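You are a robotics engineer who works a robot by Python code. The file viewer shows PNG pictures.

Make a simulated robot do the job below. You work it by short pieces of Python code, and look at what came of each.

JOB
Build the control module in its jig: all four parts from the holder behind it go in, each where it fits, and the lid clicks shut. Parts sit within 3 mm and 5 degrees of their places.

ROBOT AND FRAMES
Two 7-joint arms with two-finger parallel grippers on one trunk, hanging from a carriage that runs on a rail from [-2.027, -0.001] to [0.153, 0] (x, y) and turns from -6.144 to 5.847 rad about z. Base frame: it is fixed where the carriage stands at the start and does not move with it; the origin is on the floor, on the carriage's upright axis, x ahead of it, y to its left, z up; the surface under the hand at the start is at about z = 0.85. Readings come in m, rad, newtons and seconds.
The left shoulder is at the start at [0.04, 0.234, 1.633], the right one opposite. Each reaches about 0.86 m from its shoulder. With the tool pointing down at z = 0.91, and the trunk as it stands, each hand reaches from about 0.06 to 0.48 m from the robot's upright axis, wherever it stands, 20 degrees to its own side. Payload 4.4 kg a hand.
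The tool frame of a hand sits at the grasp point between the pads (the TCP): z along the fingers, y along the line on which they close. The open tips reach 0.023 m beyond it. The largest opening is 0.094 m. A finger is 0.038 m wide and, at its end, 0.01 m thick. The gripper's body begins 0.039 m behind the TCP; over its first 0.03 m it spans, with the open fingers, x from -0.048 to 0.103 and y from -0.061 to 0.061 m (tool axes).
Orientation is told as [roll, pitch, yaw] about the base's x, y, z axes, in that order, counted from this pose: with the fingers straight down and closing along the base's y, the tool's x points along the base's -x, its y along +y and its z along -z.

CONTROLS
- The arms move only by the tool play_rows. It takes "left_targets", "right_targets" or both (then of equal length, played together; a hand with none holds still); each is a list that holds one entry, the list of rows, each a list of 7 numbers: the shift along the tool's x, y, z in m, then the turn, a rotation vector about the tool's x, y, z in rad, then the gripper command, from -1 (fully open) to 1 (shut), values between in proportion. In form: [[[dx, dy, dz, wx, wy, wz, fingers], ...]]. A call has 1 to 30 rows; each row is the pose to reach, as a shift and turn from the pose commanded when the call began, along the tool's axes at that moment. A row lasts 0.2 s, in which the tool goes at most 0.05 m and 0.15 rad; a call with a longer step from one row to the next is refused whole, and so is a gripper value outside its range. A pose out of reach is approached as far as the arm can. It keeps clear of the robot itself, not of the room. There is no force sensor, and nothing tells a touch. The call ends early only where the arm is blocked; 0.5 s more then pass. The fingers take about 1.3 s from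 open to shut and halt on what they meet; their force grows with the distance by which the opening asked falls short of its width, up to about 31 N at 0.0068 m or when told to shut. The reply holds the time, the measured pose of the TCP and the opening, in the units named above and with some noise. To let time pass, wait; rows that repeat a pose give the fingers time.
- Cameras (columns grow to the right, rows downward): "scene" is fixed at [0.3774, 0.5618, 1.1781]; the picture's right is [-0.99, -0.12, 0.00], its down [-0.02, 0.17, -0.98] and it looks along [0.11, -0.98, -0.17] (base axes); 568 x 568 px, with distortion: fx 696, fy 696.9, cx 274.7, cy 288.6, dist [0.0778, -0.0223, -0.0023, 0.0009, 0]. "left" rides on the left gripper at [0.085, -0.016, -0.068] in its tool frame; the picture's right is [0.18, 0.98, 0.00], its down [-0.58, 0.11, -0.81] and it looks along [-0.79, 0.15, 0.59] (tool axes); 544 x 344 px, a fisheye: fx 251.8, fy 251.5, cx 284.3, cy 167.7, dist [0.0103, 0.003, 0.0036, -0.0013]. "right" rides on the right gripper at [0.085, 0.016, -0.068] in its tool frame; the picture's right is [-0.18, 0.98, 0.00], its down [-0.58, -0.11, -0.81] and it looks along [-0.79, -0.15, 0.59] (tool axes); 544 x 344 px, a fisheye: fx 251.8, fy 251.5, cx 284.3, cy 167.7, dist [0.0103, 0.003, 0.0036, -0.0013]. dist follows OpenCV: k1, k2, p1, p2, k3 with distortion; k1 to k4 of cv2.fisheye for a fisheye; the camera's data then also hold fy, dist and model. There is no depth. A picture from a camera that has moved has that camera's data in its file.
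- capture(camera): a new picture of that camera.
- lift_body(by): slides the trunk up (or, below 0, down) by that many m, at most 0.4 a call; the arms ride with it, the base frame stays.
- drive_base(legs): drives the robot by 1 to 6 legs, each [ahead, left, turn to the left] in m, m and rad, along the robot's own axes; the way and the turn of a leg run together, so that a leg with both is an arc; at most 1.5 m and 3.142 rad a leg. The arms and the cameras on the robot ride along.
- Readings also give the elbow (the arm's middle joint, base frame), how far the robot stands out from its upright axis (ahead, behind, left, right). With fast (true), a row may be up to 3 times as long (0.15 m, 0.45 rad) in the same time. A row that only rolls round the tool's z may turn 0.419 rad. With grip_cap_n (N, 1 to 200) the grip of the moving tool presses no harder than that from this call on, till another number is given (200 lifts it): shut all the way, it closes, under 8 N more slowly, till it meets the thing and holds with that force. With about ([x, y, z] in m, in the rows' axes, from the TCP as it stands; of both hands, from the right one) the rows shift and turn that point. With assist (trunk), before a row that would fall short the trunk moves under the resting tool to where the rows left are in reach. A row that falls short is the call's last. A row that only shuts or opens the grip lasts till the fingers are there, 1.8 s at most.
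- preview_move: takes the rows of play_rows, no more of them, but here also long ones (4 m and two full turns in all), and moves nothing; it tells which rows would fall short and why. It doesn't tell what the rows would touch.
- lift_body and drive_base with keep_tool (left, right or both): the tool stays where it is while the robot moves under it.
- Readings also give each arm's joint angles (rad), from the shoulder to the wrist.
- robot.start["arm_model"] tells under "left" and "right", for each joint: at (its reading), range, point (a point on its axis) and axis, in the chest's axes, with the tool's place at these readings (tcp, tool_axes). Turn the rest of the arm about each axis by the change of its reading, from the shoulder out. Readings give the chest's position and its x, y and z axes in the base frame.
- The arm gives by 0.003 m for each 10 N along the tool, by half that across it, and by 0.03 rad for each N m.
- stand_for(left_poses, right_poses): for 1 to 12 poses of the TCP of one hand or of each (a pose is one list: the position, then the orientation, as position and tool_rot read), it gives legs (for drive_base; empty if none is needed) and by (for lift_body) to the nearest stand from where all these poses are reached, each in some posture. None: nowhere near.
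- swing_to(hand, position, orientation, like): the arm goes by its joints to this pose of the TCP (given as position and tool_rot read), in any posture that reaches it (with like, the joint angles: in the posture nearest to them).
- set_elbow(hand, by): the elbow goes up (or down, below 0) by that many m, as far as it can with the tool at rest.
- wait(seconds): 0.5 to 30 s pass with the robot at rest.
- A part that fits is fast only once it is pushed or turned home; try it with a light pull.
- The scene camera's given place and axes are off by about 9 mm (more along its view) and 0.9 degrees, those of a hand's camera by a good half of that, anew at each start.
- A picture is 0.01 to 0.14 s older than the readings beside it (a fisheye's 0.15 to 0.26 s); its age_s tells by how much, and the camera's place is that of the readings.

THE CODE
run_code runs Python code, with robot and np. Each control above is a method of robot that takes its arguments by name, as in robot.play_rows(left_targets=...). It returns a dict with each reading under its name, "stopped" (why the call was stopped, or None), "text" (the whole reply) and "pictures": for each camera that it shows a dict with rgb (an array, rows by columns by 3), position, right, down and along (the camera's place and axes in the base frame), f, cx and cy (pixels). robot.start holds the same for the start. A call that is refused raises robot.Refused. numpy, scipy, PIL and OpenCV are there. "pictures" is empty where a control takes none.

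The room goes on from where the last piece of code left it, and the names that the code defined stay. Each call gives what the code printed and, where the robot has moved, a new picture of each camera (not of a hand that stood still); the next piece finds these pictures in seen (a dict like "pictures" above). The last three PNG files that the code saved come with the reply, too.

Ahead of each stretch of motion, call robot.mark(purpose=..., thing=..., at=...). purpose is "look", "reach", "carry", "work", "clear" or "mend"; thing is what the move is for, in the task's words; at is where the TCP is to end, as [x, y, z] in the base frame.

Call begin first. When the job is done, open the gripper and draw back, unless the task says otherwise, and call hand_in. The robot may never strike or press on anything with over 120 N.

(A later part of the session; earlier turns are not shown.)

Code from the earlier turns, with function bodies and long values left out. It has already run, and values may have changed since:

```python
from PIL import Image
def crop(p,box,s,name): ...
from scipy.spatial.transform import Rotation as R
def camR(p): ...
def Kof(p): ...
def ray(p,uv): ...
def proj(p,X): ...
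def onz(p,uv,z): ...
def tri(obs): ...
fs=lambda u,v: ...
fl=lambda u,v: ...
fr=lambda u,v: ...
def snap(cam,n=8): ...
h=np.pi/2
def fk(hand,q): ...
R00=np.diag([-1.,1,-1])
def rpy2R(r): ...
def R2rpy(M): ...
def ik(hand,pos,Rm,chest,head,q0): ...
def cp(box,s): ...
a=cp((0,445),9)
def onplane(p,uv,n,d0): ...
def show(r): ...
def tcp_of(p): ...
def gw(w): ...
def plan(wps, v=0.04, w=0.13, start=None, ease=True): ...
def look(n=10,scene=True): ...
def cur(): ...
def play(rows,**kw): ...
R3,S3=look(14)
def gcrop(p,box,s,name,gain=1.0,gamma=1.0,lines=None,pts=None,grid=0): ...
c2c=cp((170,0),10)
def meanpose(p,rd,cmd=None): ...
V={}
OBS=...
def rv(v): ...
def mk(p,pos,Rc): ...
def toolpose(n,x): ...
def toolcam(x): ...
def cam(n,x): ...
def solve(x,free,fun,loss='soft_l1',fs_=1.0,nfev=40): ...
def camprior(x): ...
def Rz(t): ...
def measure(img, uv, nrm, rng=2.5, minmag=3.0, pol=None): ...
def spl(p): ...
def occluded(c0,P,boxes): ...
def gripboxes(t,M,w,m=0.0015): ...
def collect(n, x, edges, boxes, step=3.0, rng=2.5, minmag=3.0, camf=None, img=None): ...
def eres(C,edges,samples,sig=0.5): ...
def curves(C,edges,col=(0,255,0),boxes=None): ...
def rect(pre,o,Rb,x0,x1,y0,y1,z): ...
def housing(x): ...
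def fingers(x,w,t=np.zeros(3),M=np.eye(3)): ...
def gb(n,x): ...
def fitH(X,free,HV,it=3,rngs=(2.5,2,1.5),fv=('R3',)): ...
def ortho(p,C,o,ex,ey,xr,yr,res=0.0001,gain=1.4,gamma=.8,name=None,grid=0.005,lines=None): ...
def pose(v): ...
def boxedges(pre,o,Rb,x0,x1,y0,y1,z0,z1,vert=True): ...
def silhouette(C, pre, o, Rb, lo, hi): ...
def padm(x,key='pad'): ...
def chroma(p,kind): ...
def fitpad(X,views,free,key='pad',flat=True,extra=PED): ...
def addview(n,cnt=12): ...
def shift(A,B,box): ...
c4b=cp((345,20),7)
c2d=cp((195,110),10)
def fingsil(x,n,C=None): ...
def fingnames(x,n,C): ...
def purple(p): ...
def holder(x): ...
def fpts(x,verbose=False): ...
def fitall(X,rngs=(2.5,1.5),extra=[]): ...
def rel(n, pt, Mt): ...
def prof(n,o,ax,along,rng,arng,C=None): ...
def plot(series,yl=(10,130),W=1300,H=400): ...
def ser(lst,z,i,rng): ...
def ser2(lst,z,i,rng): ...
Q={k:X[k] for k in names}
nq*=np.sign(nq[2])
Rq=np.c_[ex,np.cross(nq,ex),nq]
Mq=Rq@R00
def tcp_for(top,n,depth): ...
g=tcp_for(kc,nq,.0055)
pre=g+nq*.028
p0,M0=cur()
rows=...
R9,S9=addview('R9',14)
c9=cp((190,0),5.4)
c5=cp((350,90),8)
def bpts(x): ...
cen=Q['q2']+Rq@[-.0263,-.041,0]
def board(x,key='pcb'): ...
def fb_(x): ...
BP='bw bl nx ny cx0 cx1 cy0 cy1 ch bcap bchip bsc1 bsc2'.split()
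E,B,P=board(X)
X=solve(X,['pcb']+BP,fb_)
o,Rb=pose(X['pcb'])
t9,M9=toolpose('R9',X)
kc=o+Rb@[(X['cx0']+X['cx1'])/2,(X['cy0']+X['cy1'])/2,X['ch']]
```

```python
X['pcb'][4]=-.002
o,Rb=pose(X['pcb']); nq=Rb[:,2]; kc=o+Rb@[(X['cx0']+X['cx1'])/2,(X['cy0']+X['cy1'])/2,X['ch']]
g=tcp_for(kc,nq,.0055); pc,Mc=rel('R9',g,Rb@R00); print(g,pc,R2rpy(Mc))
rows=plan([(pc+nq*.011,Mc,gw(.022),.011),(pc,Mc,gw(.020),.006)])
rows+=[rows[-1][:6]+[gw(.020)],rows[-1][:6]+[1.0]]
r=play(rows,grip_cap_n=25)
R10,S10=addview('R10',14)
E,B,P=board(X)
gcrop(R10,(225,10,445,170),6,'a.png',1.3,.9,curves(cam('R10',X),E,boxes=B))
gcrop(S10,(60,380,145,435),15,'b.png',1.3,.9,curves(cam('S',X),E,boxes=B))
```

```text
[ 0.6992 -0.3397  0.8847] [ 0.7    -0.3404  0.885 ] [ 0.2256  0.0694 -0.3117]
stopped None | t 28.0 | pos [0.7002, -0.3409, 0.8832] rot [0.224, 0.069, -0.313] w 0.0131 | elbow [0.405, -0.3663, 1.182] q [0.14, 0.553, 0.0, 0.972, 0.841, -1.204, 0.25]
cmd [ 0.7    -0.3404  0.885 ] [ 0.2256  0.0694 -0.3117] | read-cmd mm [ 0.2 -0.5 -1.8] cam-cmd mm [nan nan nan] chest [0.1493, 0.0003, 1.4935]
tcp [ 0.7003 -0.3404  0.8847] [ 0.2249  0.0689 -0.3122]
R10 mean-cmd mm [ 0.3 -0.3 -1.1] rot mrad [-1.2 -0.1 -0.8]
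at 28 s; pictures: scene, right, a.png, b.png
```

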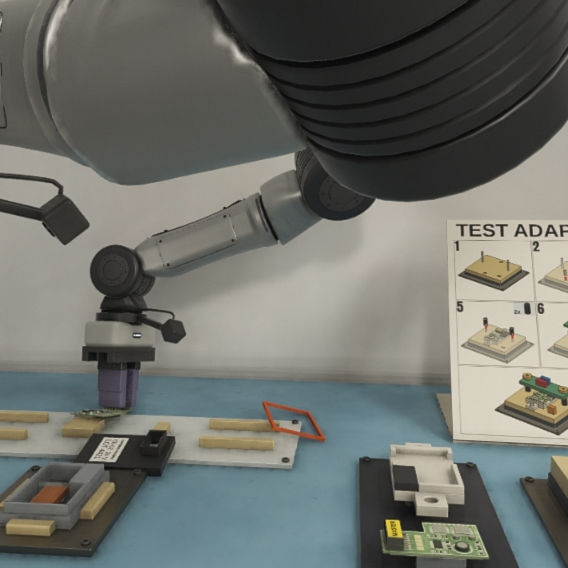

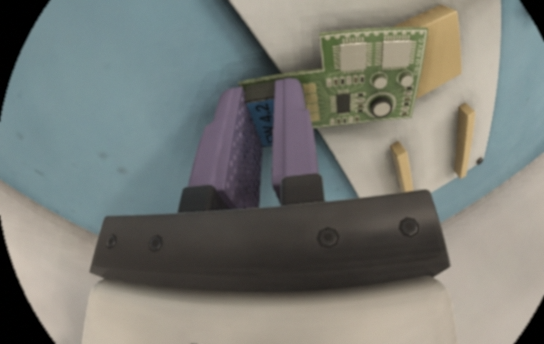

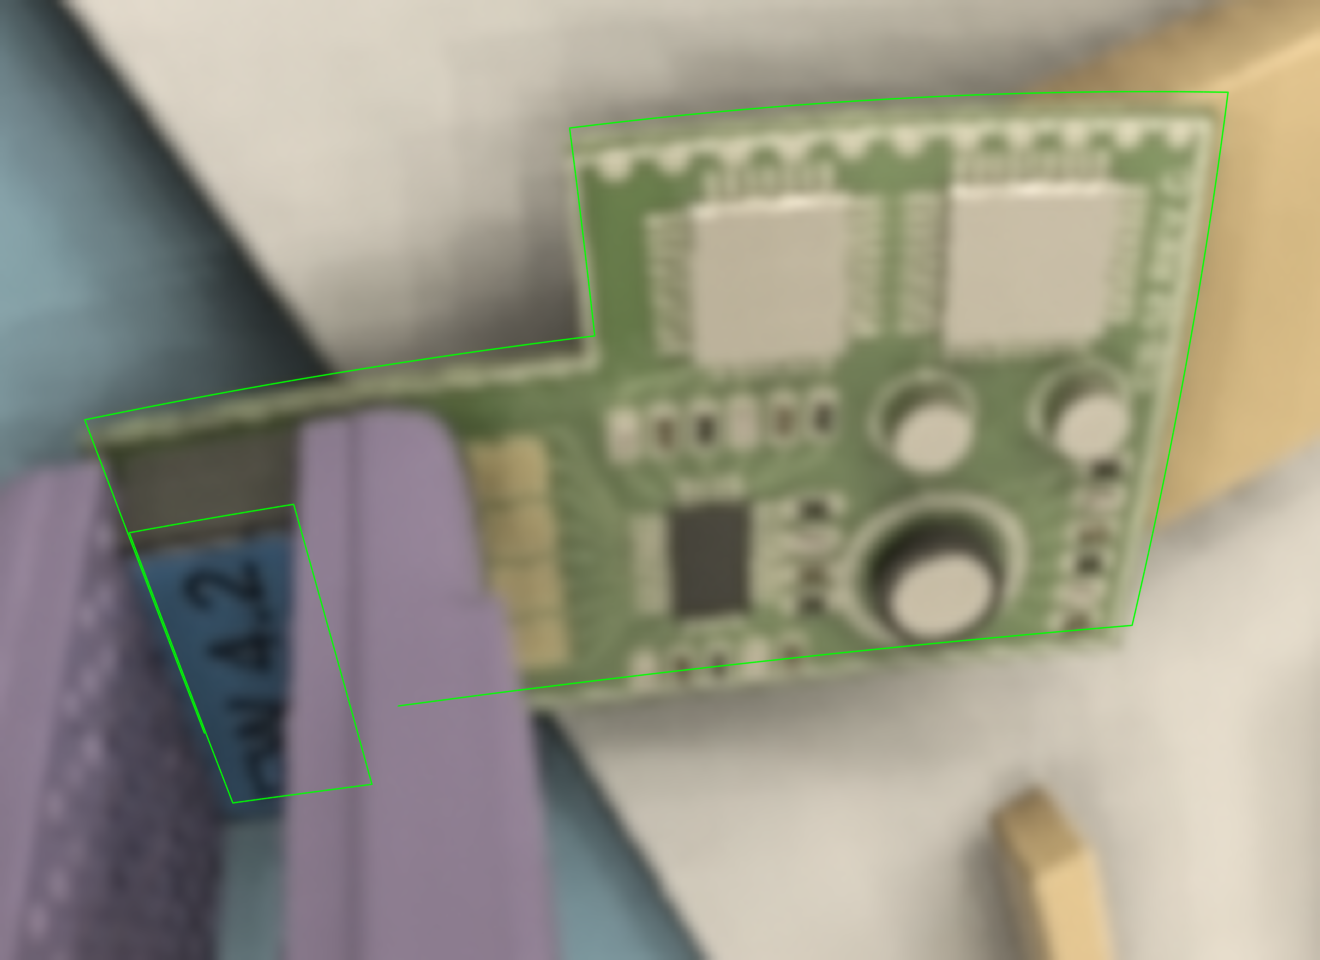

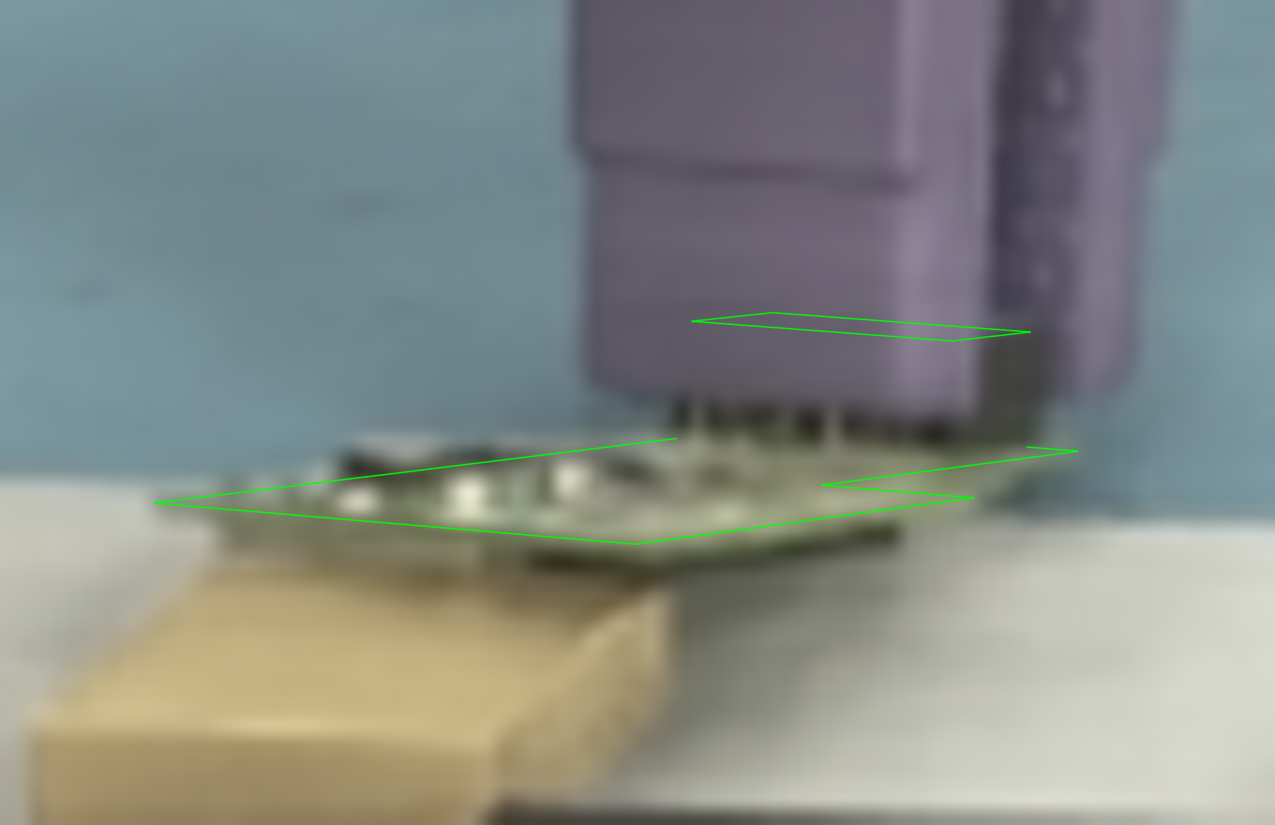

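```python
hc=(X['J1']+X['J3'])/2; print(hc)
tgt=np.array([hc[0]+.0092,hc[1]-.0323,.918]); Mt=rpy2R([0,0,-.004])
robot.mark(purpose='carry',thing='circuit board',at=[float(tgt[0]),float(tgt[1]),0.9035])
p0,M0=cur()
rows=plan([(p0+[0,-.002,.022],M0,1.,.011),(p0+[-.004,.03,.052],rpy2R([.12,.03,-.22]),1.,.025),(tgt+[0,-.025,.016],Mt,1.,.035),(tgt,Mt,1.,.012)],w=.08); print(len(rows))
r=play(rows)
R11,S11=addview('R11',16)
gcrop(R11,(200,0,460,170),5.2,'a.png',1.4,.85)
gcrop(S11,(0,420,130,550),9,'b.png',1.4,.9)
```

```text
[ 0.6634 -0.0606  0.8603]
13
stopped None | t 30.9 | pos [0.673, -0.0935, 0.9163] rot [-0.003, 0.002, -0.006] w 0.0131 | elbow [0.4061, -0.2705, 1.1508] q [0.232, 0.316, -0.382, 1.323, 0.377, -1.443, 0.621]
cmd [ 0.6726 -0.0929  0.918 ] [-0.     0.    -0.004] | read-cmd mm [ 0.4 -0.6 -1.7] cam-cmd mm [nan nan nan] chest [0.1492, 0.0003, 1.4935]
tcp [ 0.6726 -0.0924  0.9165] [-0.0034  0.0025 -0.004 ]
R11 mean-cmd mm [ 0.2 -0.  -1.6] rot mrad [-3.2  2.3 -1. ]
at 31 s; pictures: scene, right, a.png, b.png
```

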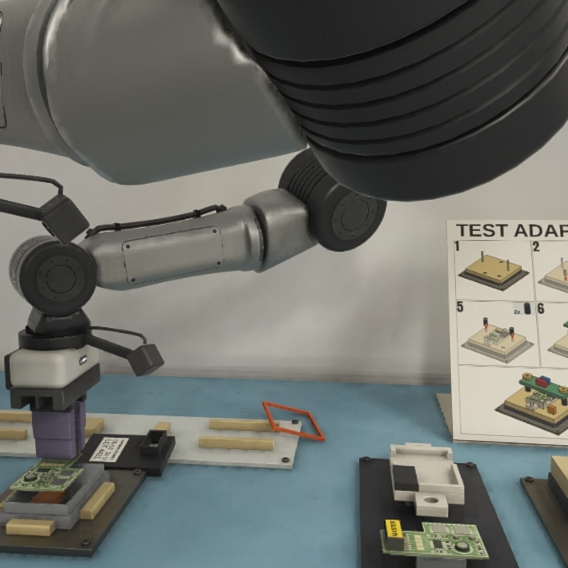

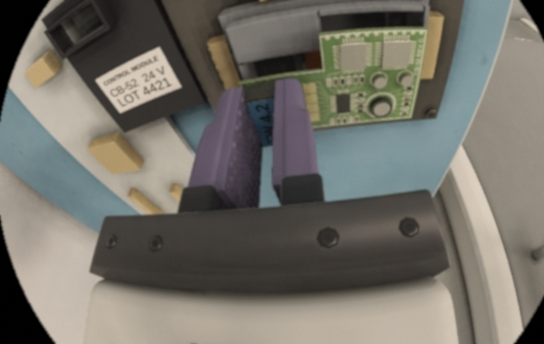

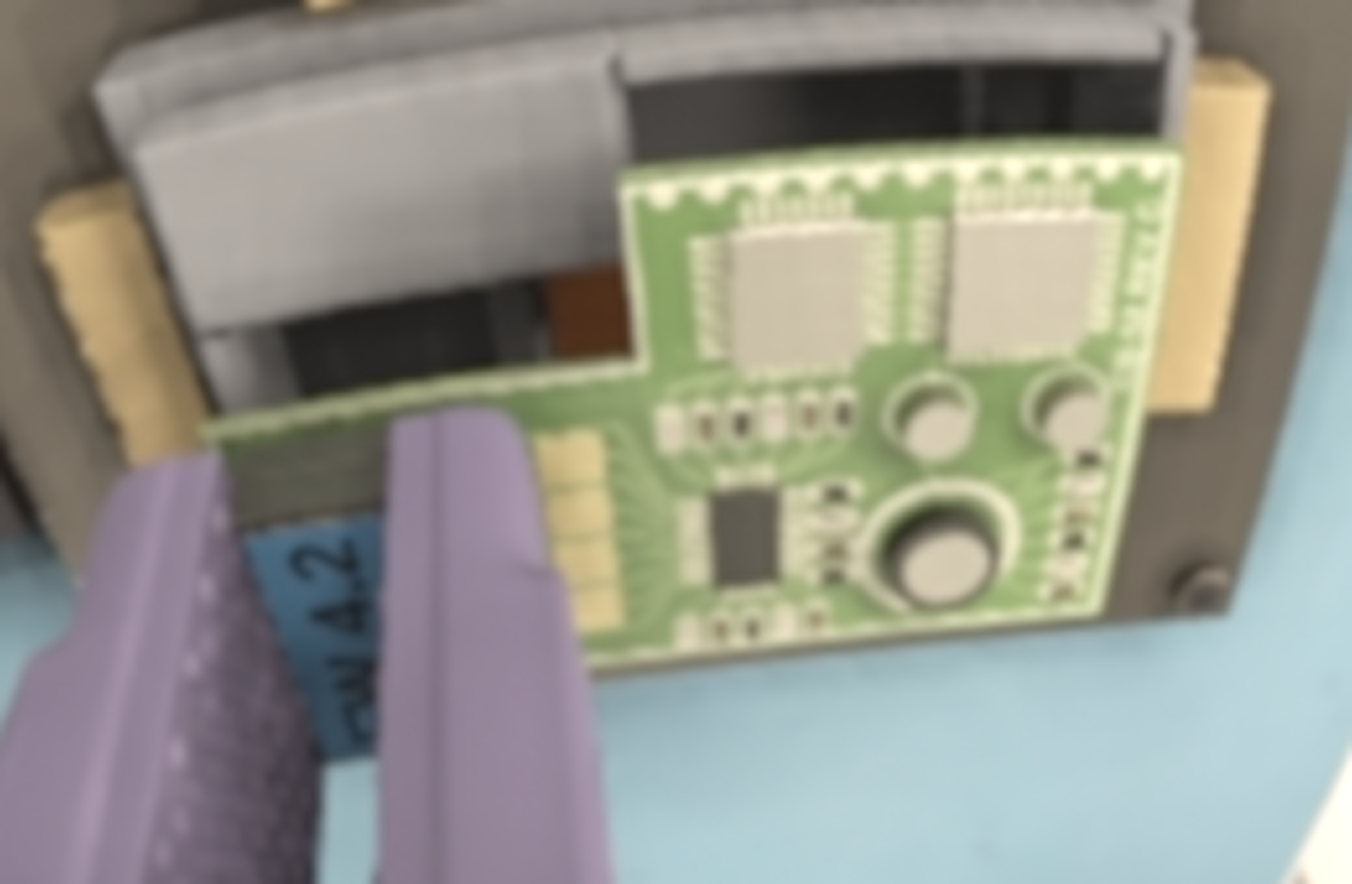

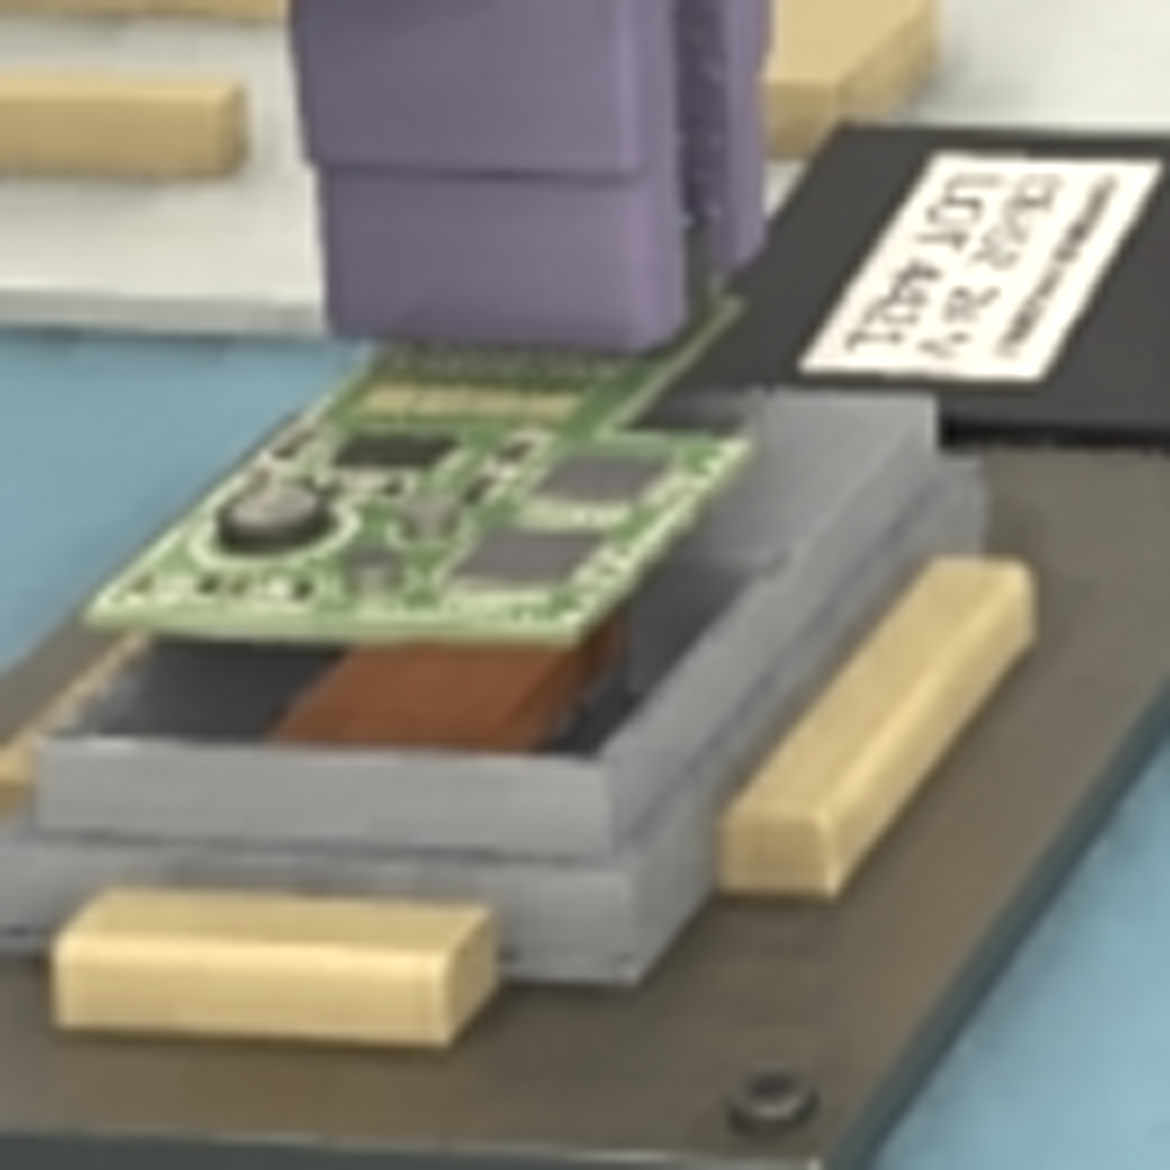

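```python
gcrop(R11,(20,0,215,140),7,'a.png',1.5,.8)
gcrop(R3,(120,0,250,180),6,'b.png',1.5,.8)
```

```text
at 31 s; pictures: a.png, b.png
```

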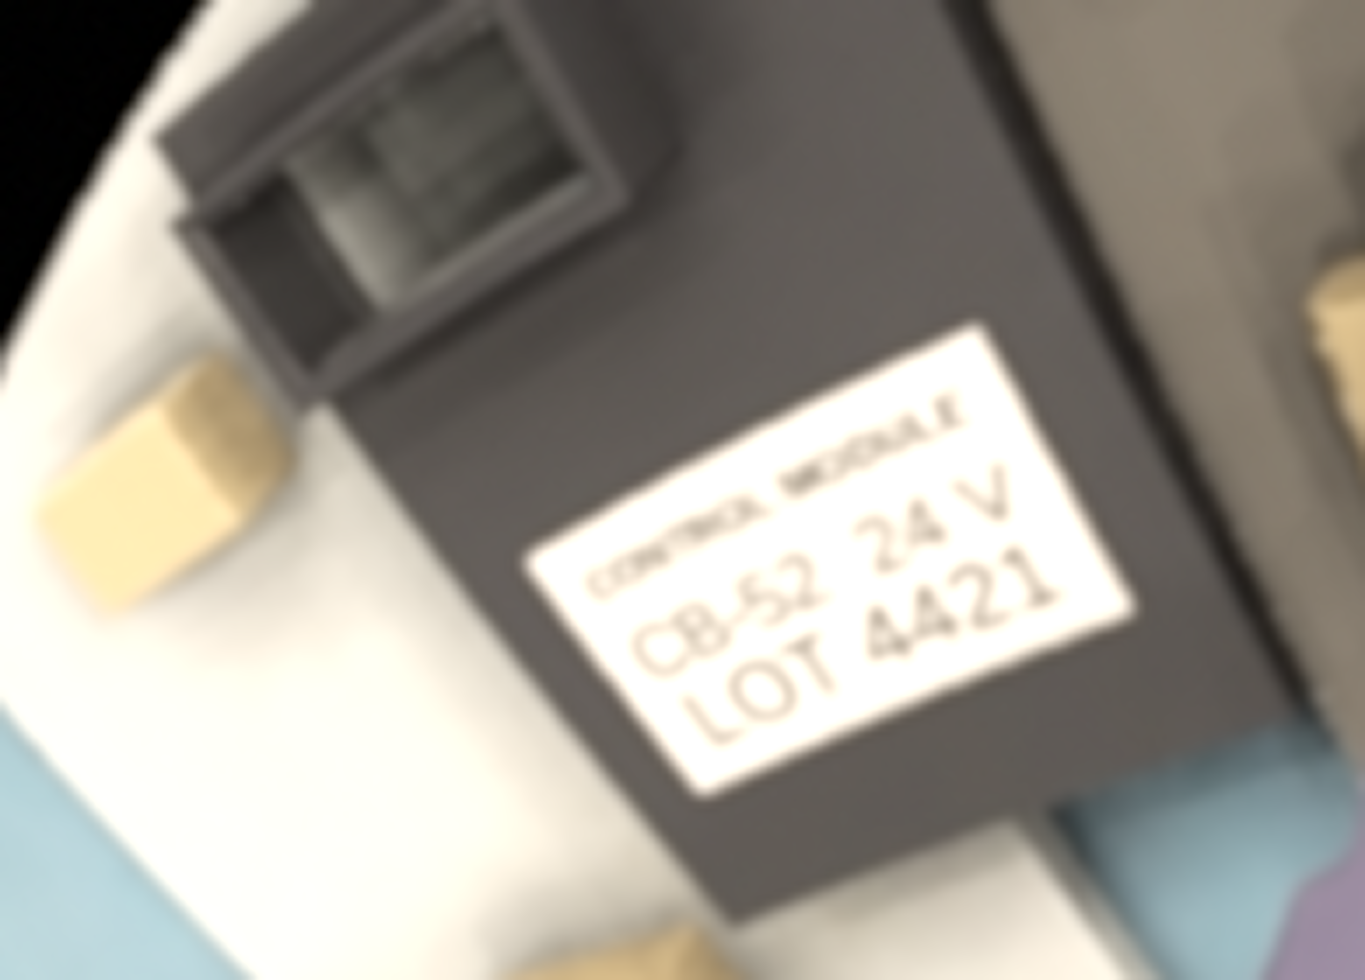

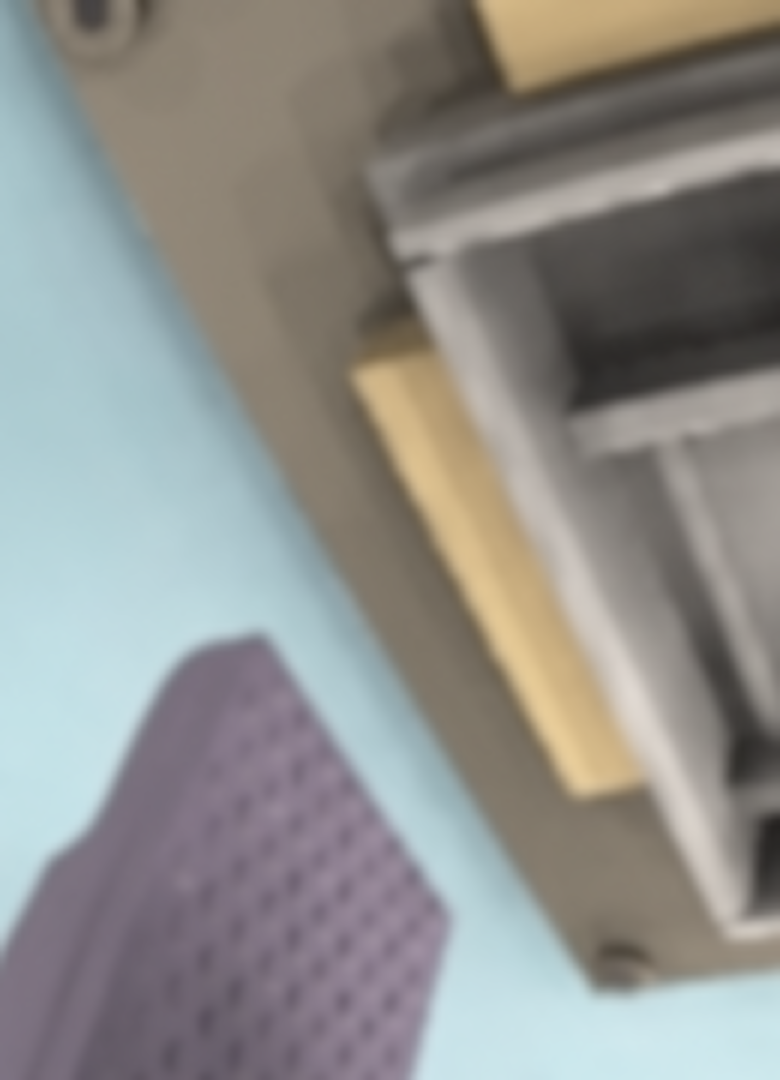

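```python
c11=cp((200,0),5.2); c11a=cp((20,0),7); c3b=cp((120,0),6); s11=cp((0,420),9)
for k,uv in dict(l1=(521,563),l2=(980,319),l3=(1140,612),l4=(702,802)).items(): OBS[k].append(('R11',c11a(*uv)))
OBS['B0'].append(('R11',c11(135,155))); OBS['Wmp'].append(('R11',c11(1197,35)))
OBS['J3'].append(('R3',c3b(93,10)))
OBS['J4']=[('R11',c11(1203,592)),('R3',c3b(622,968))]; OBS['Ppp']=[('R11',c11(1230,615)),('R3',c3b(592,996))]
OBS['Smm']=[('R11',c11(95,88)),('S',a(984,236))]
for k in('J4','Ppp','Smm'): X[k]=tri([(cam(n,X),uv) for n,uv in OBS[k]])[0]
SFV=['R0','R1','R2','R3','R4','R6','R9','R11']
X,SFm,FM,PM=fitall(X,rngs=(2,)); fpts(X,True)
for k in ['he','sc','dR3','dR4','dR6','dR9','dR11','J1','J2','J3','J4','Pmp','Ppp','B0','B2','Wmp','Wpp','Wpm','Smm','Smp']: print(k,np.round(X[k]*1000,2),X['_sd'][k].round(1))
BO={'R11':{k:c11(*v) for k,v in dict(q1=(1183,152),q2=(1103,613),q3=(618,187),q4=(637,372),q5=(200,440),cap=(945,565),chip=(745,537),sc1=(933,430),sc2=(1072,422),k4=(243,537)).items()},
    'SR11':{k:s11(*v) for k,v in dict(q2=(85,615),q1=(585,632),q3=(757,438),q4=(612,432),q5=(742,298),cap=(275,505),chip=(395,448),sc1=(430,505),sc2=(372,562)).items()}}
t11,M11=toolpose('R11',X); X['pcb2']=np.r_[t11+M11@[.0088,.0323,.028],0,0,0]
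def fb2(x):
    P=board(x,'pcb2')[2]; return np.concatenate([(proj(cam(n,x),P[k])[0]-uv)/.4 for n in BO for k,uv in BO[n].items()])
X=solve(X,['pcb','pcb2']+BP,lambda x:np.r_[fb_(x),fb2(x)])
for k in['pcb2']+BP: print(k,np.round(X[k]*1000,2),X['_sd'][k].round(1))
print(np.round(fb2(X)*.4,1)); o2,Rb2=pose(X['pcb2']); print('in tool',M11.T@(o2-t11),R.from_matrix(M11.T@Rb2@R00).as_rotvec())
hc=(X['J1']+X['J2']+X['J3']+X['J4'])/4; hyaw=np.mean([np.arctan2(*(X['J3']-X['J2'])[[1,0]]),np.arctan2(*(X['J4']-X['J1'])[[1,0]]),np.arctan2(-(X['J1']-X['J2'])[0],(X['J1']-X['J2'])[1]),np.arctan2(-(X['J4']-X['J3'])[0],(X['J4']-X['J3'])[1])]); print(hc,hyaw)
o=np.array([hc[0],hc[1],0]); Rb=Rz(hyaw)
ims=[ortho(V[n],cam(n,X),o+[0,0,z],Rb[:,0],Rb[:,1],(-.037,.037),(-.052,.052),.00011,g,.8) for n,g,z in(('R11',1.6,.8797),('R11',1.3,o2[2]))]
Image.fromarray(np.hstack(ims)).save('a.png')
ims=[ortho(V[n],cam(n,X),o+[0,0,z],Rb[:,0],Rb[:,1],(-.037,.037),(-.052,.052),.00011,g,.8) for n,g,z in(('R3',1.7,.8797),('SR11',1.3,o2[2]))]
Image.fromarray(np.hstack(ims)).save('b.png')
```

```text
R0 rms 0.46
R1 rms 0.51
R2 rms 0.5
R3 rms 0.47
S rms 0.36
R4 rms 0.34
R5 rms 0.34
R6 rms 0.38
R9 rms 0.35
R11 rms 0.33
he [-8.44  6.21  1.14  2.83  0.16  6.12] [0.2 0.2 0.4 1.4 1.5 1.2]
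sc [ 0.05 -1.28 -1.23 11.63  2.01 -1.9 ] [1.1 1.  1.7 1.8 1.2 1.1]
dR3 [ 0.59 -0.18 -0.59 -0.4   2.29  0.33] [0.3 0.3 0.4 1.  2.  1. ]
dR4 [-0.59  0.16 -0.82  0.25  0.31  0.59] [0.3 0.3 0.3 1.  0.9 1. ]
dR6 [ 0.27 -0.53  0.48 -0.18 -0.48 -0.08] [0.3 0.4 0.4 1.  1.1 1. ]
dR9 [-0.53  1.61  0.42  0.14  0.03  0.17] [0.4 0.5 0.4 1.  1.  1. ]
dR11 [ 0.87 -2.38  1.51 -0.03 -0.43 -0.16] [0.3 0.4 0.5 1.  1.  1. ]
J1 [606.27  12.11 860.64] [0.4 0.6 0.6]
J2 [ 605.9  -131.39  860.87] [0.5 0.5 0.7]
J3 [ 720.6  -131.76  860.29] [0.6 0.5 0.7]
J4 [719.65  11.11 860.09] [1.1 1.3 1.4]
Pmp [598.7   20.06 857.84] [0.4 0.6 0.6]
Ppp [728.23  19.29 856.94] [1.4 1.5 1.8]
B0 [ 633.38 -105.38  879.25] [0.3 0.4 0.6]
B2 [652.53 -63.98 877.54] [0.4 0.5 0.6]
Wmp [633.72 -15.03 878.95] [0.4 0.5 0.6]
Wpp [692.74 -13.62 879.63] [0.5 0.6 0.6]
Wpm [ 693.95 -105.04  878.53] [0.4 0.4 0.6]
Smm [ 629.27 -109.79  869.63] [0.4 0.5 0.8]
Smp [629.27 -10.28 869.97] [0.4 0.5 0.6]
pcb2 [665.34 -63.04 890.54  -7.09   0.69  -3.06] [0.2 0.1 0.2 7.  8.7 4.6]
bw 25.55 [0.2]
bl 42.04 [0.1]
nx -8.94 [0.3]
ny -4.36 [0.2]
cx0 -5.78 [0.4]
cx1 23.25 [0.5]
cy0 -38.1 [0.2]
cy1 -26.51 [0.3]
ch 10.91 [0.4]
bcap [14.83 22.78  2.83] [0.3 0.2 0.3]
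bchip [10.58  3.83  0.72] [0.3 0.2 0.3]
bsc1 [-0.95 20.66  2.66] [0.3 0.2 0.3]
bsc2 [-0.78 33.72  2.63] [0.3 0.2 0.3]
[ 0.  -0.2 -0.3 -0.7 -0.5 -0.1  0.2 -1.2 -0.  -0.1 -0.   0.   0.1  0.1  0.2 -0.   0.1 -0.2 -0.4 -0.  -0.1 -0.7 -2.  -0.2 -1.2 -0.1 -1.4 -0.1 -0.8 -0.5 -0.3
 -0.  -0.2  0.1 -0.4 -0.1 -0.4 -0.3]
in tool [0.0084 0.0323 0.0273] [ 0.0039 -0.0011 -0.0021]
[ 0.6631 -0.06    0.8605] -0.001974400099939616
at 31 s; pictures: a.png, b.png
```

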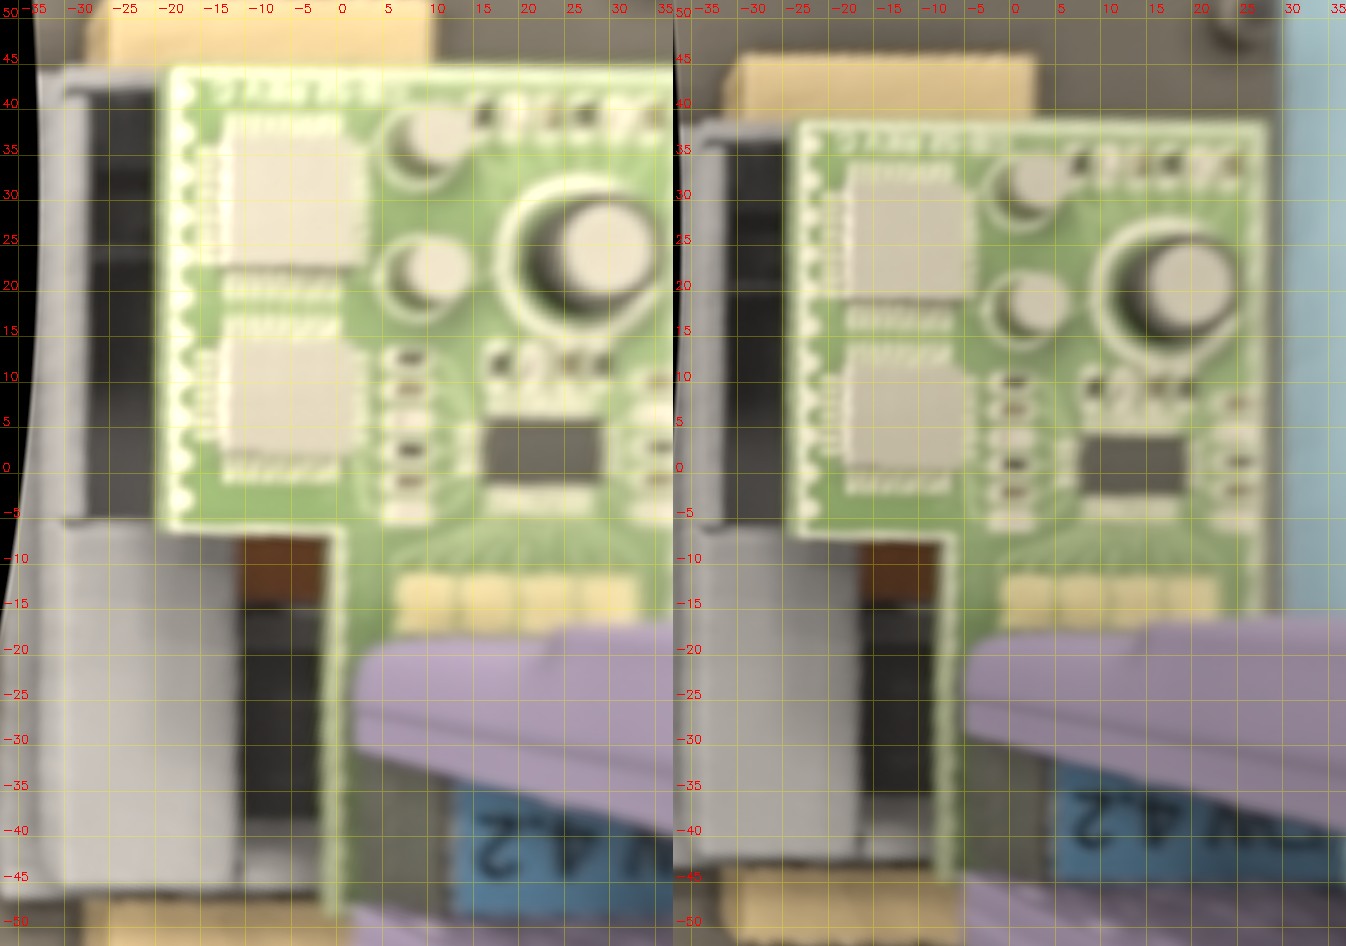

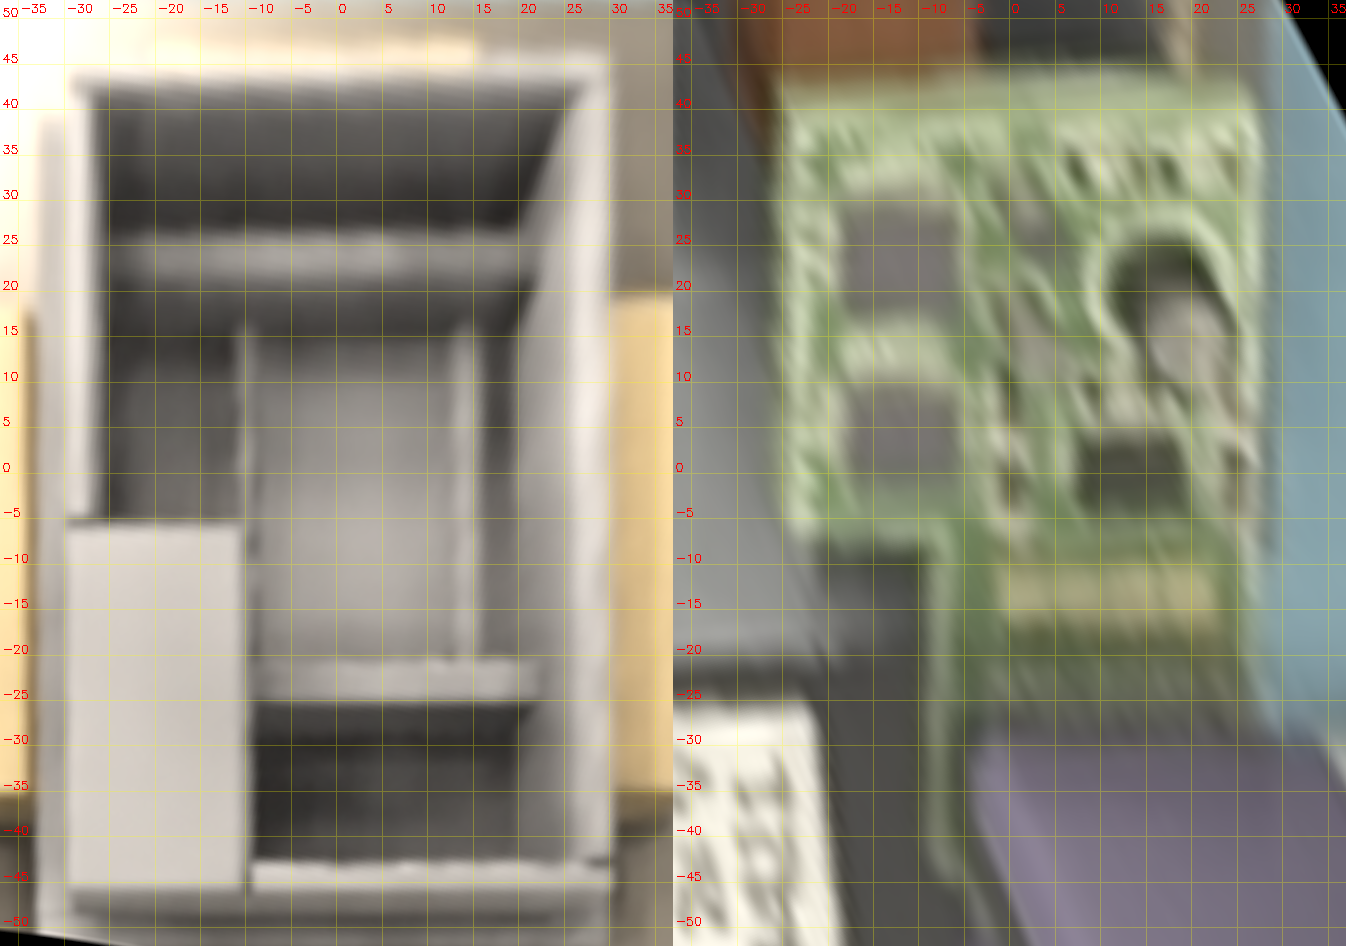

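```python
def camprior(x):
    r=[x['he']/[.006,.006,.006,.006,.006,.006],x['sc']/[.007,.009,.007,.01,.01,.01]]
    for n in V:
        if 'd'+n in x: r.append(x['d'+n]/[.001,.001,.0008,.004,.004,.004])
    return np.concatenate(r)
X.update(hx=hc[0],hy=hc[1],hyaw=-.002,zr=.8793,zs=.870,zb=.8688,zf=.861,zp=.8579,ix=.0268,iy=.0427,kx=-.0103,ky=-.0053,wy=.0455,wx=.030,zw=.866,
  wA=np.array([.0345,.0465,-.030,.030]),wB=np.array([-.0465,-.0345,-.030,.030]),wC=np.array([-.0205,.0205,.050,.062]),wD=np.array([-.0205,.0205,-.062,-.050]))
def wood(x):
    o=np.array([x['hx'],x['hy'],0]); Rb=Rz(x['hyaw']); E={};B=[]
    for k in'ABCD':
        e,bb=boxedges(k,o,Rb,*x['w'+k],x['zp'],x['zw']); E.update(e); B+=bb
    return E,B
for n,box,s,f in[('R3',(120,0,390,175),5,'a.png'),('S',(0,445,150,565),9,'b.png'),('R11',(190,0,470,130),5,'c.png')]:
    E,B=housing(X); Ew,Bw=wood(X); gcrop(V[n],box,s,f,1.5,.8,curves(cam(n,X),E,boxes=B+Bw)+curves(cam(n,X),Ew,(255,0,255),B+Bw))
```

```text
at 31 s; pictures: a.png, b.png, c.png
```

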